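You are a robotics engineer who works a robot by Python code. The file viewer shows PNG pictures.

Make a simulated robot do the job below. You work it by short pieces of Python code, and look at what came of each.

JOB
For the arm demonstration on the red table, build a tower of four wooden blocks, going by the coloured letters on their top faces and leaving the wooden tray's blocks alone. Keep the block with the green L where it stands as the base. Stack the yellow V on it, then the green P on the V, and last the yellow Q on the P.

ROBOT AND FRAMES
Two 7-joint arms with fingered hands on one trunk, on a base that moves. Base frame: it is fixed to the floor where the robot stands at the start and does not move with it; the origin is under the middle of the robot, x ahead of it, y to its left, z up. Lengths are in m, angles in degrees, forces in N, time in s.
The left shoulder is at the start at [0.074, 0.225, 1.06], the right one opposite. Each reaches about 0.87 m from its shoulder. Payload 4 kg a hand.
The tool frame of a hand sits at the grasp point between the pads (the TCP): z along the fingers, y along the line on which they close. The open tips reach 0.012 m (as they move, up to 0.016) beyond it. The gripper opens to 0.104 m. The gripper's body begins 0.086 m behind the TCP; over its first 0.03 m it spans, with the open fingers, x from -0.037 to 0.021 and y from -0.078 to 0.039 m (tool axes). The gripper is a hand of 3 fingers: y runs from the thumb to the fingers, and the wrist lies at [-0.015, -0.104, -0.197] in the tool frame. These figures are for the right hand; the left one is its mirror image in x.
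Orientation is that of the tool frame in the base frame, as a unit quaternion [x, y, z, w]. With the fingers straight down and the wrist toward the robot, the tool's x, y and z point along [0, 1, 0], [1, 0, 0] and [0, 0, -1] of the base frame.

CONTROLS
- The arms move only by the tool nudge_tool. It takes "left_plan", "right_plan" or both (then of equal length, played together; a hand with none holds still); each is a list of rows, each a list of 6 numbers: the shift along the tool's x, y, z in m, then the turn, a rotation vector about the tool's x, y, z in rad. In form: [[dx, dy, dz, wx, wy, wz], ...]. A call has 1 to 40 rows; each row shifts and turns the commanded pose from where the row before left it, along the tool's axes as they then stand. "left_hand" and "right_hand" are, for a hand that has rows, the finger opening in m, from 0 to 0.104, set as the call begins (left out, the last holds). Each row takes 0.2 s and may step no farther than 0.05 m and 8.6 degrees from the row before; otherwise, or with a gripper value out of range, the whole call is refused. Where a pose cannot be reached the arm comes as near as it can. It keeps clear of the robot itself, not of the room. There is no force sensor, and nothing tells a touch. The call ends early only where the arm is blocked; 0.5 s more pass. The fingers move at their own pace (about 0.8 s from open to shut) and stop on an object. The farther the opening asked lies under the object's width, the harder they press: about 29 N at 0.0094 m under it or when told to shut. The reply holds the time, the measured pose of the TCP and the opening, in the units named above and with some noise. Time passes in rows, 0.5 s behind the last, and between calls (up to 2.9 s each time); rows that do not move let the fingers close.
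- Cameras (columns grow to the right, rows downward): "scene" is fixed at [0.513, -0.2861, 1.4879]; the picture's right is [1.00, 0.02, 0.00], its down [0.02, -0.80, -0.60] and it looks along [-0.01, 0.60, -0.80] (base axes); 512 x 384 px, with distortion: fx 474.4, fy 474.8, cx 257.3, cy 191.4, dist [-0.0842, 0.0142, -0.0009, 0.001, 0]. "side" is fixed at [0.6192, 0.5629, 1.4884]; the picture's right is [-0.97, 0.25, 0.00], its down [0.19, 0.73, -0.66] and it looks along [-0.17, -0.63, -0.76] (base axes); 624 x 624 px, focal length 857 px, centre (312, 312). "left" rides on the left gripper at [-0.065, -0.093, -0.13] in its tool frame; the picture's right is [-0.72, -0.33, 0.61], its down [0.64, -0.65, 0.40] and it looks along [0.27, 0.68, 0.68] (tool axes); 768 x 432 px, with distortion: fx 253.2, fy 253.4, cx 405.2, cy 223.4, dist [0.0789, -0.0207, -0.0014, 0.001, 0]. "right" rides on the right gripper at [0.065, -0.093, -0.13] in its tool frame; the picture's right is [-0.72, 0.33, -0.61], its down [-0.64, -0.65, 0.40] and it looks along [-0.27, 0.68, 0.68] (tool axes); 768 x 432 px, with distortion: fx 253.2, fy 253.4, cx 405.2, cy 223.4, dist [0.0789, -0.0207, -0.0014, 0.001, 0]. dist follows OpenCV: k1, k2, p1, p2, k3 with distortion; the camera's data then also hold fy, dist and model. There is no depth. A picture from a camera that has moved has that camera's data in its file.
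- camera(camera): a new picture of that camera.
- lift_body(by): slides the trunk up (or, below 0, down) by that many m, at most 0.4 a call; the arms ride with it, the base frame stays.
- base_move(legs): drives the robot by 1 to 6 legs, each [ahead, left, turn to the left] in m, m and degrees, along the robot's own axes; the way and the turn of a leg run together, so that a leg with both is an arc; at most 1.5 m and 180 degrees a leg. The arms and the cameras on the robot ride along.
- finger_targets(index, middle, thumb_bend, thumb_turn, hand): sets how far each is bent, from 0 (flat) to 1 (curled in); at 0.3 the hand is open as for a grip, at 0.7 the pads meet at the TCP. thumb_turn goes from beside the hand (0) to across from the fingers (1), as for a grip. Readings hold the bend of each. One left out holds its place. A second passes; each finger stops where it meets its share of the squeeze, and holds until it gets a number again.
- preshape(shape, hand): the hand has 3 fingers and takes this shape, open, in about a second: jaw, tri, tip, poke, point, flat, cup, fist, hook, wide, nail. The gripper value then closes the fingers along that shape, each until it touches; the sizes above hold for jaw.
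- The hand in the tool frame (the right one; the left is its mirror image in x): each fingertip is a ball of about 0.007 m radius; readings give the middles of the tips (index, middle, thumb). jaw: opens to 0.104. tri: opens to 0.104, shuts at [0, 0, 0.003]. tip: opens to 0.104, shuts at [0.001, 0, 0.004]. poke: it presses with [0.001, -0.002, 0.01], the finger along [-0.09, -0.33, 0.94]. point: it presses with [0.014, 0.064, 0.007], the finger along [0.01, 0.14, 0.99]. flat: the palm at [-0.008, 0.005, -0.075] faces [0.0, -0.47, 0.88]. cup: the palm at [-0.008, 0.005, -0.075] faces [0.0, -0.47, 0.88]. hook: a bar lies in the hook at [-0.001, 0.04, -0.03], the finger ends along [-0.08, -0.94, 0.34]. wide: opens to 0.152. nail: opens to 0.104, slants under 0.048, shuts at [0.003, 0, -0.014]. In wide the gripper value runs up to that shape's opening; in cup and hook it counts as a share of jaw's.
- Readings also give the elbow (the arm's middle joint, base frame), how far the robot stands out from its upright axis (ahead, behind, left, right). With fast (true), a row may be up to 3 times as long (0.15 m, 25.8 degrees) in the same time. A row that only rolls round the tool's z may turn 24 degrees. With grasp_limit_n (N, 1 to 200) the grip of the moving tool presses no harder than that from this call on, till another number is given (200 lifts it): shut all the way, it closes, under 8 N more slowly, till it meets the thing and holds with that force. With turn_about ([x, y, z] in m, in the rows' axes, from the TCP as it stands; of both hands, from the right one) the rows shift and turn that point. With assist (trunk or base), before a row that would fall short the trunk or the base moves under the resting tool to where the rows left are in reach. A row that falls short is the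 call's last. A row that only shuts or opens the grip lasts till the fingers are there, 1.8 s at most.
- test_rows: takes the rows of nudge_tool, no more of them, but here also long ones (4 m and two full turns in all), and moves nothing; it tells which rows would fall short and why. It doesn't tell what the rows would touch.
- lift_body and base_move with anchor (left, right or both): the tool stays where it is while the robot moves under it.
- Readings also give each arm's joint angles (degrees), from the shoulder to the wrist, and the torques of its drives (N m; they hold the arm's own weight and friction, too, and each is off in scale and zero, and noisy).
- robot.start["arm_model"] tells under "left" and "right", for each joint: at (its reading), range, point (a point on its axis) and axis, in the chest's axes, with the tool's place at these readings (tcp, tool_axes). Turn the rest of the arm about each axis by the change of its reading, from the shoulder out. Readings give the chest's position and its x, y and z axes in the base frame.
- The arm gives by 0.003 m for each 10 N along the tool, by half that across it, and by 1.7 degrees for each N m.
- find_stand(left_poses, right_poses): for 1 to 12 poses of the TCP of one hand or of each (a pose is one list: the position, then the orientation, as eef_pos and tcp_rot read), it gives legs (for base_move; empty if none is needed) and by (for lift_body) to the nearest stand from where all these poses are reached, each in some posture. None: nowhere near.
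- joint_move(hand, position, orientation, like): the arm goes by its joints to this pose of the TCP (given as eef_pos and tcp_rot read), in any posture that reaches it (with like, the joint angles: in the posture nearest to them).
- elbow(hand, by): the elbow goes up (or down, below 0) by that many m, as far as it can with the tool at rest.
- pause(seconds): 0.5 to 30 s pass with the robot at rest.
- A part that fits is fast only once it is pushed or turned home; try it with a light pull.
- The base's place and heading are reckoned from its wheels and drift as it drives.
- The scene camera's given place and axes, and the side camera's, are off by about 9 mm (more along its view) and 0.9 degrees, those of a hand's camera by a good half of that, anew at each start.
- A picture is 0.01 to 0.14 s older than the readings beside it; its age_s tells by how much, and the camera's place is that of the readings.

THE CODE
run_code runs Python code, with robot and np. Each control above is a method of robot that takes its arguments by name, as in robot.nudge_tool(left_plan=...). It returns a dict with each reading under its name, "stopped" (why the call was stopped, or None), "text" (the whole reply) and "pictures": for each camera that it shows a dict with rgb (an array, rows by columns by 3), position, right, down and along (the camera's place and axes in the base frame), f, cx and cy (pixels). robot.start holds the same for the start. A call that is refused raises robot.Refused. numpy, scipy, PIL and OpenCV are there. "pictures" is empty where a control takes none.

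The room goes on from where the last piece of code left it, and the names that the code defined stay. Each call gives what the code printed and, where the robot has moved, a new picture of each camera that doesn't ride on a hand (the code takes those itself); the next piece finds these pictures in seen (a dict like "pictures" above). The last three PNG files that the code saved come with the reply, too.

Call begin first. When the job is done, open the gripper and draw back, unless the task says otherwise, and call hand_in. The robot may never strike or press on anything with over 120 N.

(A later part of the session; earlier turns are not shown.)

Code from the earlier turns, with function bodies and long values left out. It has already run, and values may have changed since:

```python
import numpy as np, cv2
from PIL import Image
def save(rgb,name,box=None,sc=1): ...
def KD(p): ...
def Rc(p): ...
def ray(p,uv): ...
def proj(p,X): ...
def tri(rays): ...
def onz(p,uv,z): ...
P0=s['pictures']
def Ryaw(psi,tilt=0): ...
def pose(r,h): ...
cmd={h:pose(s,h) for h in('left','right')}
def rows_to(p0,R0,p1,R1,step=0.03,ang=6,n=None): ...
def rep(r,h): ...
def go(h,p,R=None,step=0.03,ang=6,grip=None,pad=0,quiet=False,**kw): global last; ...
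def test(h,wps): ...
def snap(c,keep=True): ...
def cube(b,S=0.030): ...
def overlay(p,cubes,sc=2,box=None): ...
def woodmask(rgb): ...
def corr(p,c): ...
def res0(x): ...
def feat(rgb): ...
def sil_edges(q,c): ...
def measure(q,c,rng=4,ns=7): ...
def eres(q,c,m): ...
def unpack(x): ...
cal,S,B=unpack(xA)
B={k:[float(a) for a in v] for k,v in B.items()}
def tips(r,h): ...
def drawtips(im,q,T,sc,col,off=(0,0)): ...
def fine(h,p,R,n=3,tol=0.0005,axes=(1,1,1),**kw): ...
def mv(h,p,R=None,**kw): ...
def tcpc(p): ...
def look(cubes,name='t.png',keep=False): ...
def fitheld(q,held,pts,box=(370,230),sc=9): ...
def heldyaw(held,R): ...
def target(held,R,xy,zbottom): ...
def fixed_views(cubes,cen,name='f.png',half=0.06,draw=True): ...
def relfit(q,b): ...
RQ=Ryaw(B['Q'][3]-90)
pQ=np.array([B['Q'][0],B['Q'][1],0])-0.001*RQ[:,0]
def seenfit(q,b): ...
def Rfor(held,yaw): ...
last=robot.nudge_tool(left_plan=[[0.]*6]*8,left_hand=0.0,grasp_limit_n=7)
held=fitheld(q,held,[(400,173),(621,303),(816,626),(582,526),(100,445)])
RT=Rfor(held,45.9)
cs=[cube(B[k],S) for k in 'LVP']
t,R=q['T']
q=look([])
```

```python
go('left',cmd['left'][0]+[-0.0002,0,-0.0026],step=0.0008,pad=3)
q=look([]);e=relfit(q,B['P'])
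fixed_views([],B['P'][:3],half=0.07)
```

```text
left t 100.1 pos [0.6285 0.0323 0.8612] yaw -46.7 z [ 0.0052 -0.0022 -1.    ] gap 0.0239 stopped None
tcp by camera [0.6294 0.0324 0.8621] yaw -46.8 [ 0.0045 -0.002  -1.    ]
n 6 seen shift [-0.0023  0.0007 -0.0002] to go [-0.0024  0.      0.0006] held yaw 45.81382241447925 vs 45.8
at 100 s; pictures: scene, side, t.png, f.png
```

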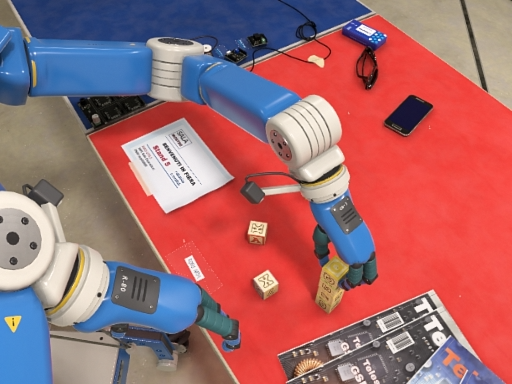

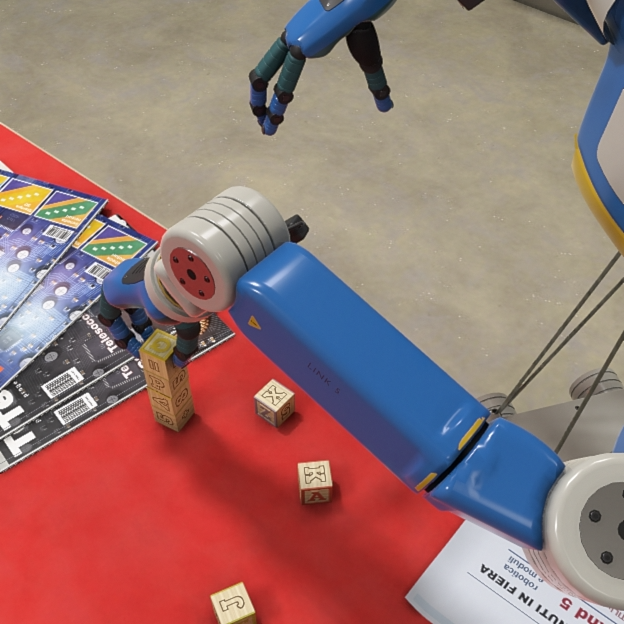

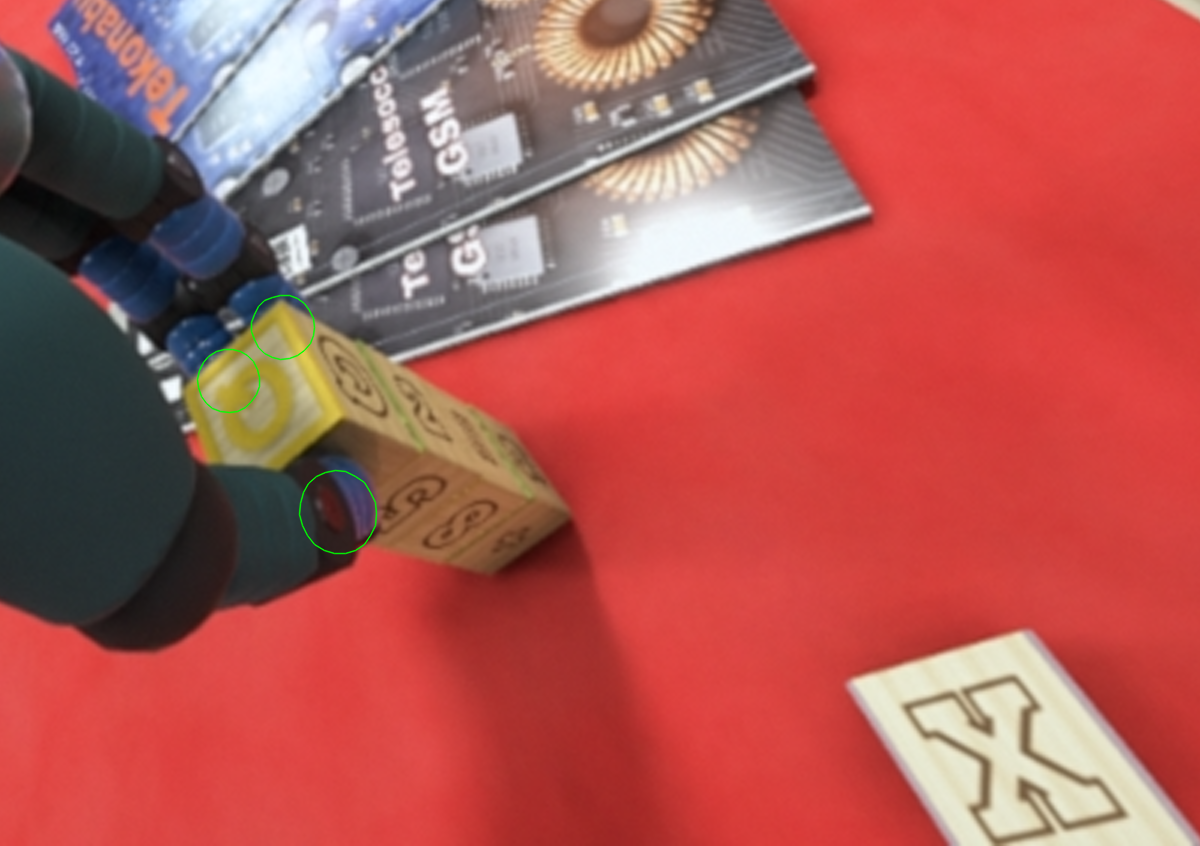

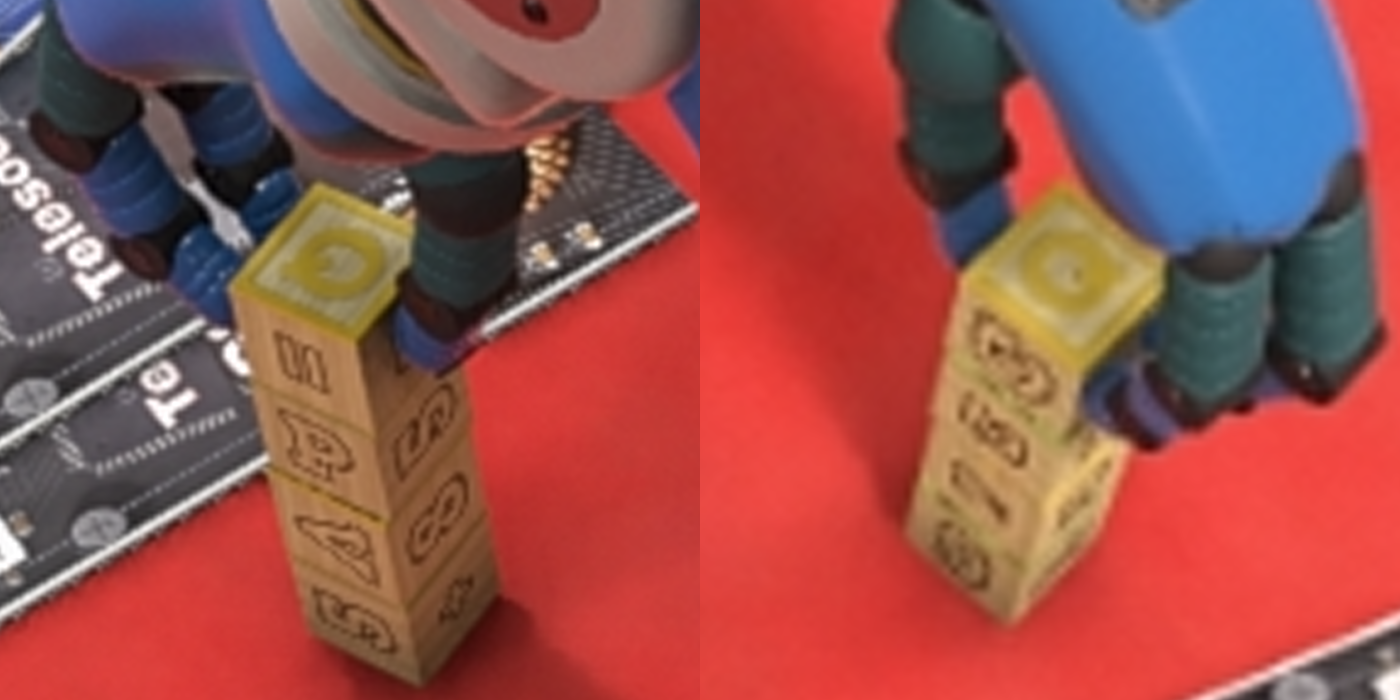

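```python
last=robot.nudge_tool(left_plan=[[0.]*6]*3,left_hand=0.036);rep(last,'left')
last=robot.nudge_tool(left_plan=[[0.]*6]*3,left_hand=0.07);rep(last,'left')
assert last['left_finger_gap']>0.06
go('left',cmd['left'][0]+[0,0,0.09],step=0.008,pad=2)
p=snap('left',False);save(p['rgb'],'t.png',sc=1.5)
go('left',(0.42,0.347,1.0),Ryaw(0),step=0.025,grip=0.104,pad=2)
last=robot.pause(seconds=4)
fixed_views([],B['P'][:3],half=0.08)
a=snap('scene',False)['rgb']
Image.fromarray(np.hstack([P0['scene']['rgb'],a])).resize((1792,672),Image.LANCZOS).save('cmp.png')
```

```text
left t 101.5 pos [0.6285 0.0321 0.8608] yaw -46.7 z [ 0.0052 -0.0022 -1.    ] gap 0.0353 stopped None
left t 102.7 pos [0.6286 0.0322 0.8609] yaw -46.7 z [ 0.0052 -0.0022 -1.    ] gap 0.0708 stopped None
left t 105.6 pos [0.631  0.0316 0.9516] yaw -46.7 z [ 0.0052 -0.0022 -1.    ] gap 0.0708 stopped None
left t 109.5 pos [0.4208 0.3489 1.0048] yaw 0.2 z [ 0.0028 -0.0057 -1.    ] gap 0.1039 stopped None
at 113 s; pictures: scene, side, t.png, f.png, cmp.png
```

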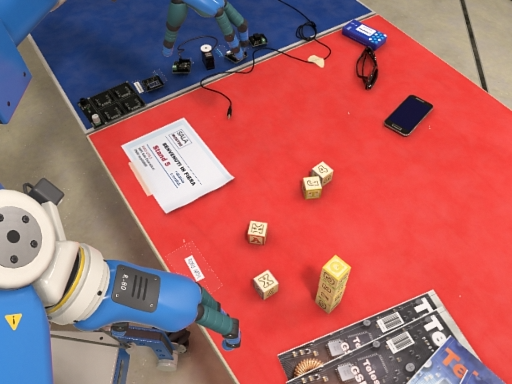

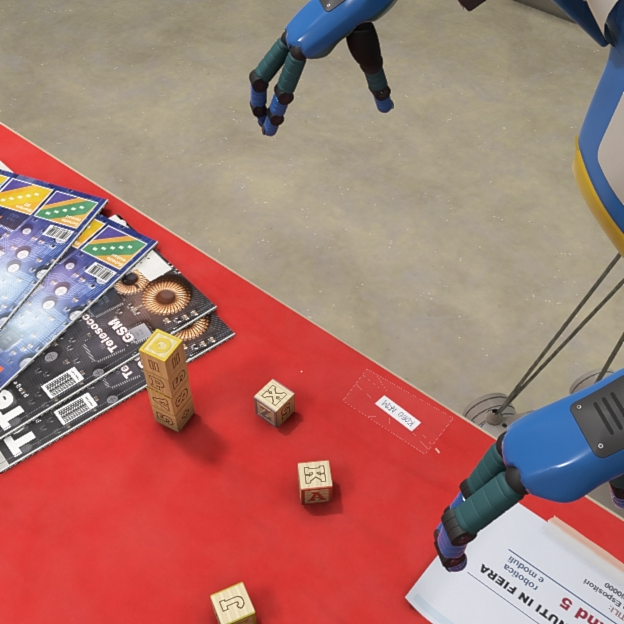

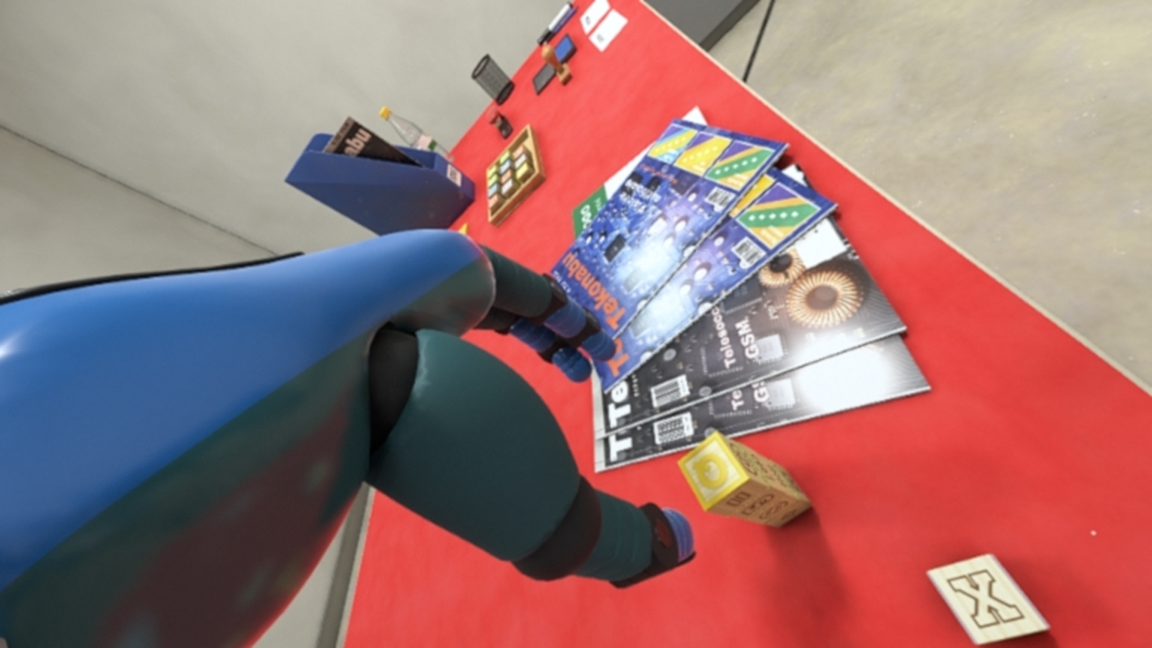

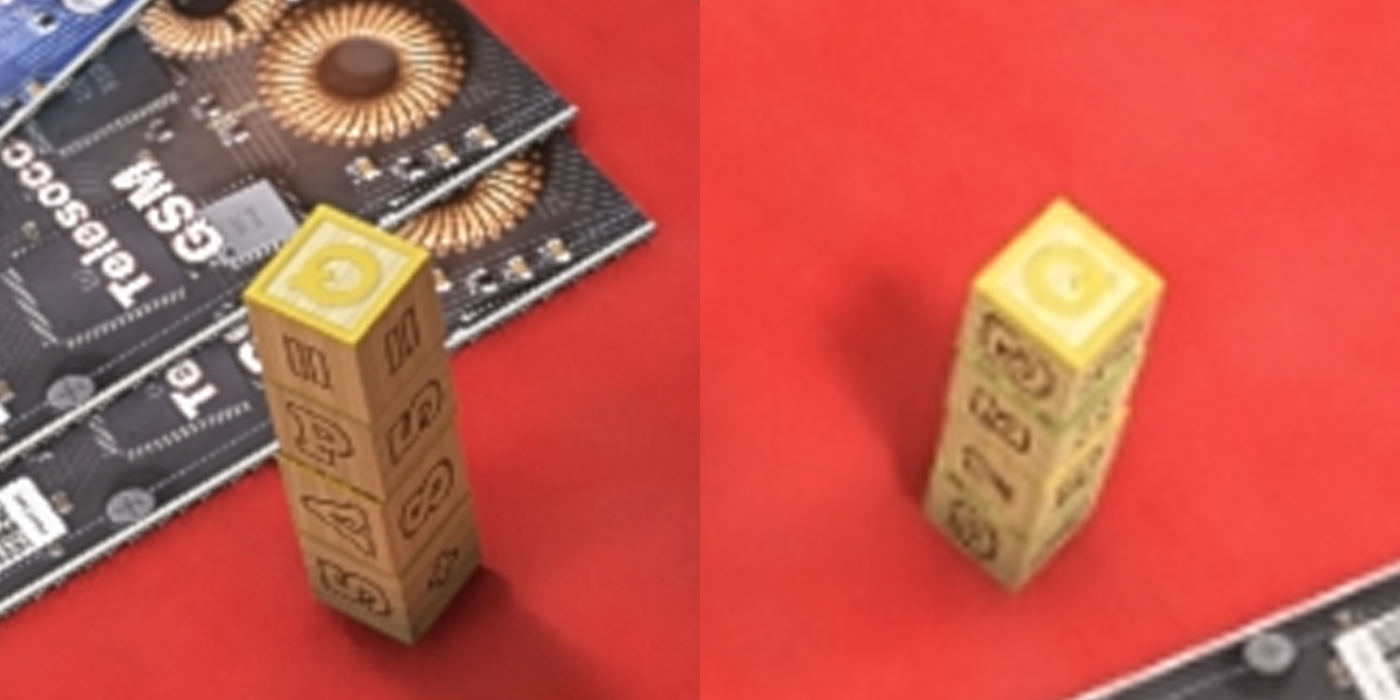

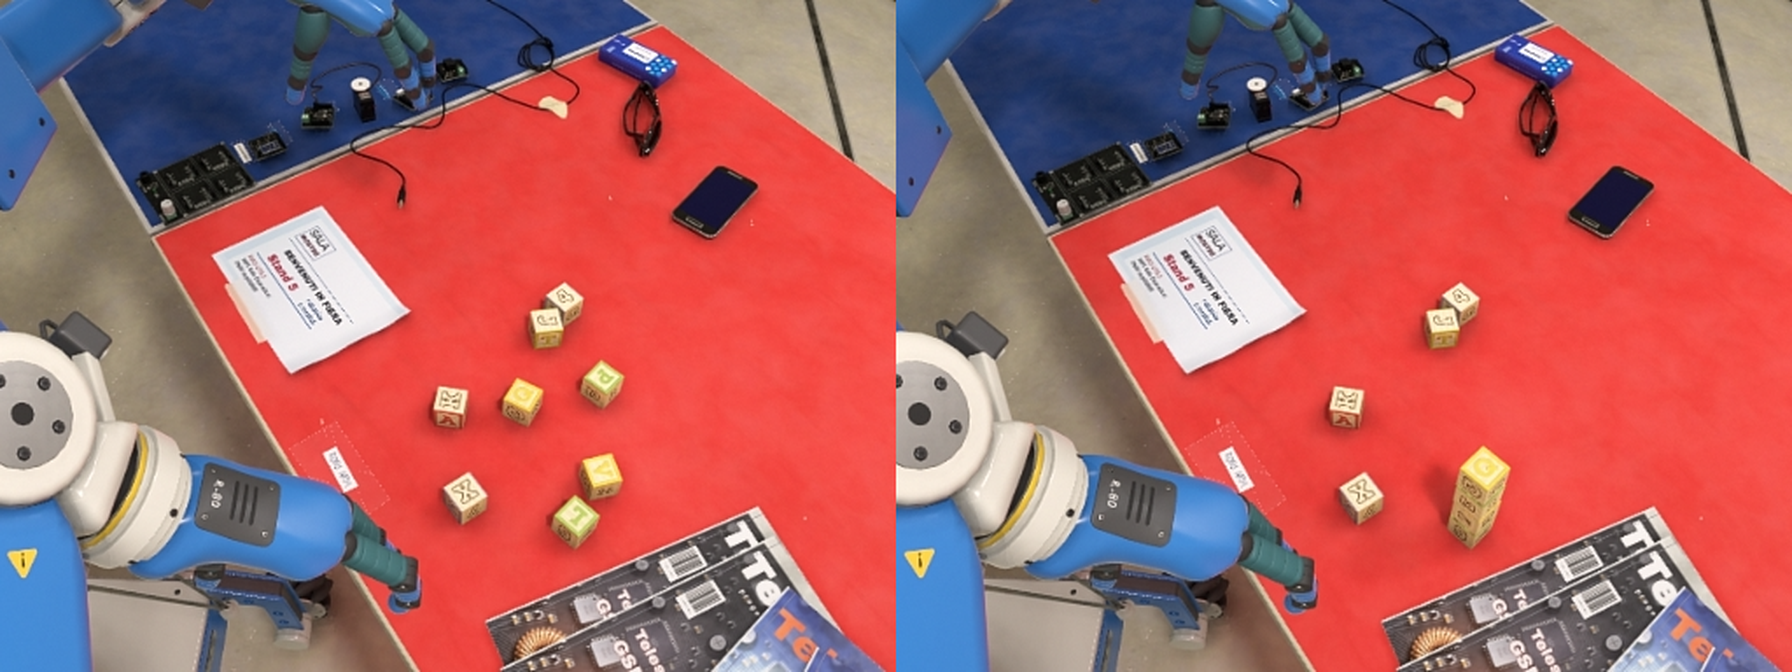

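Request:
hand_in()

```text
Handed in.
```

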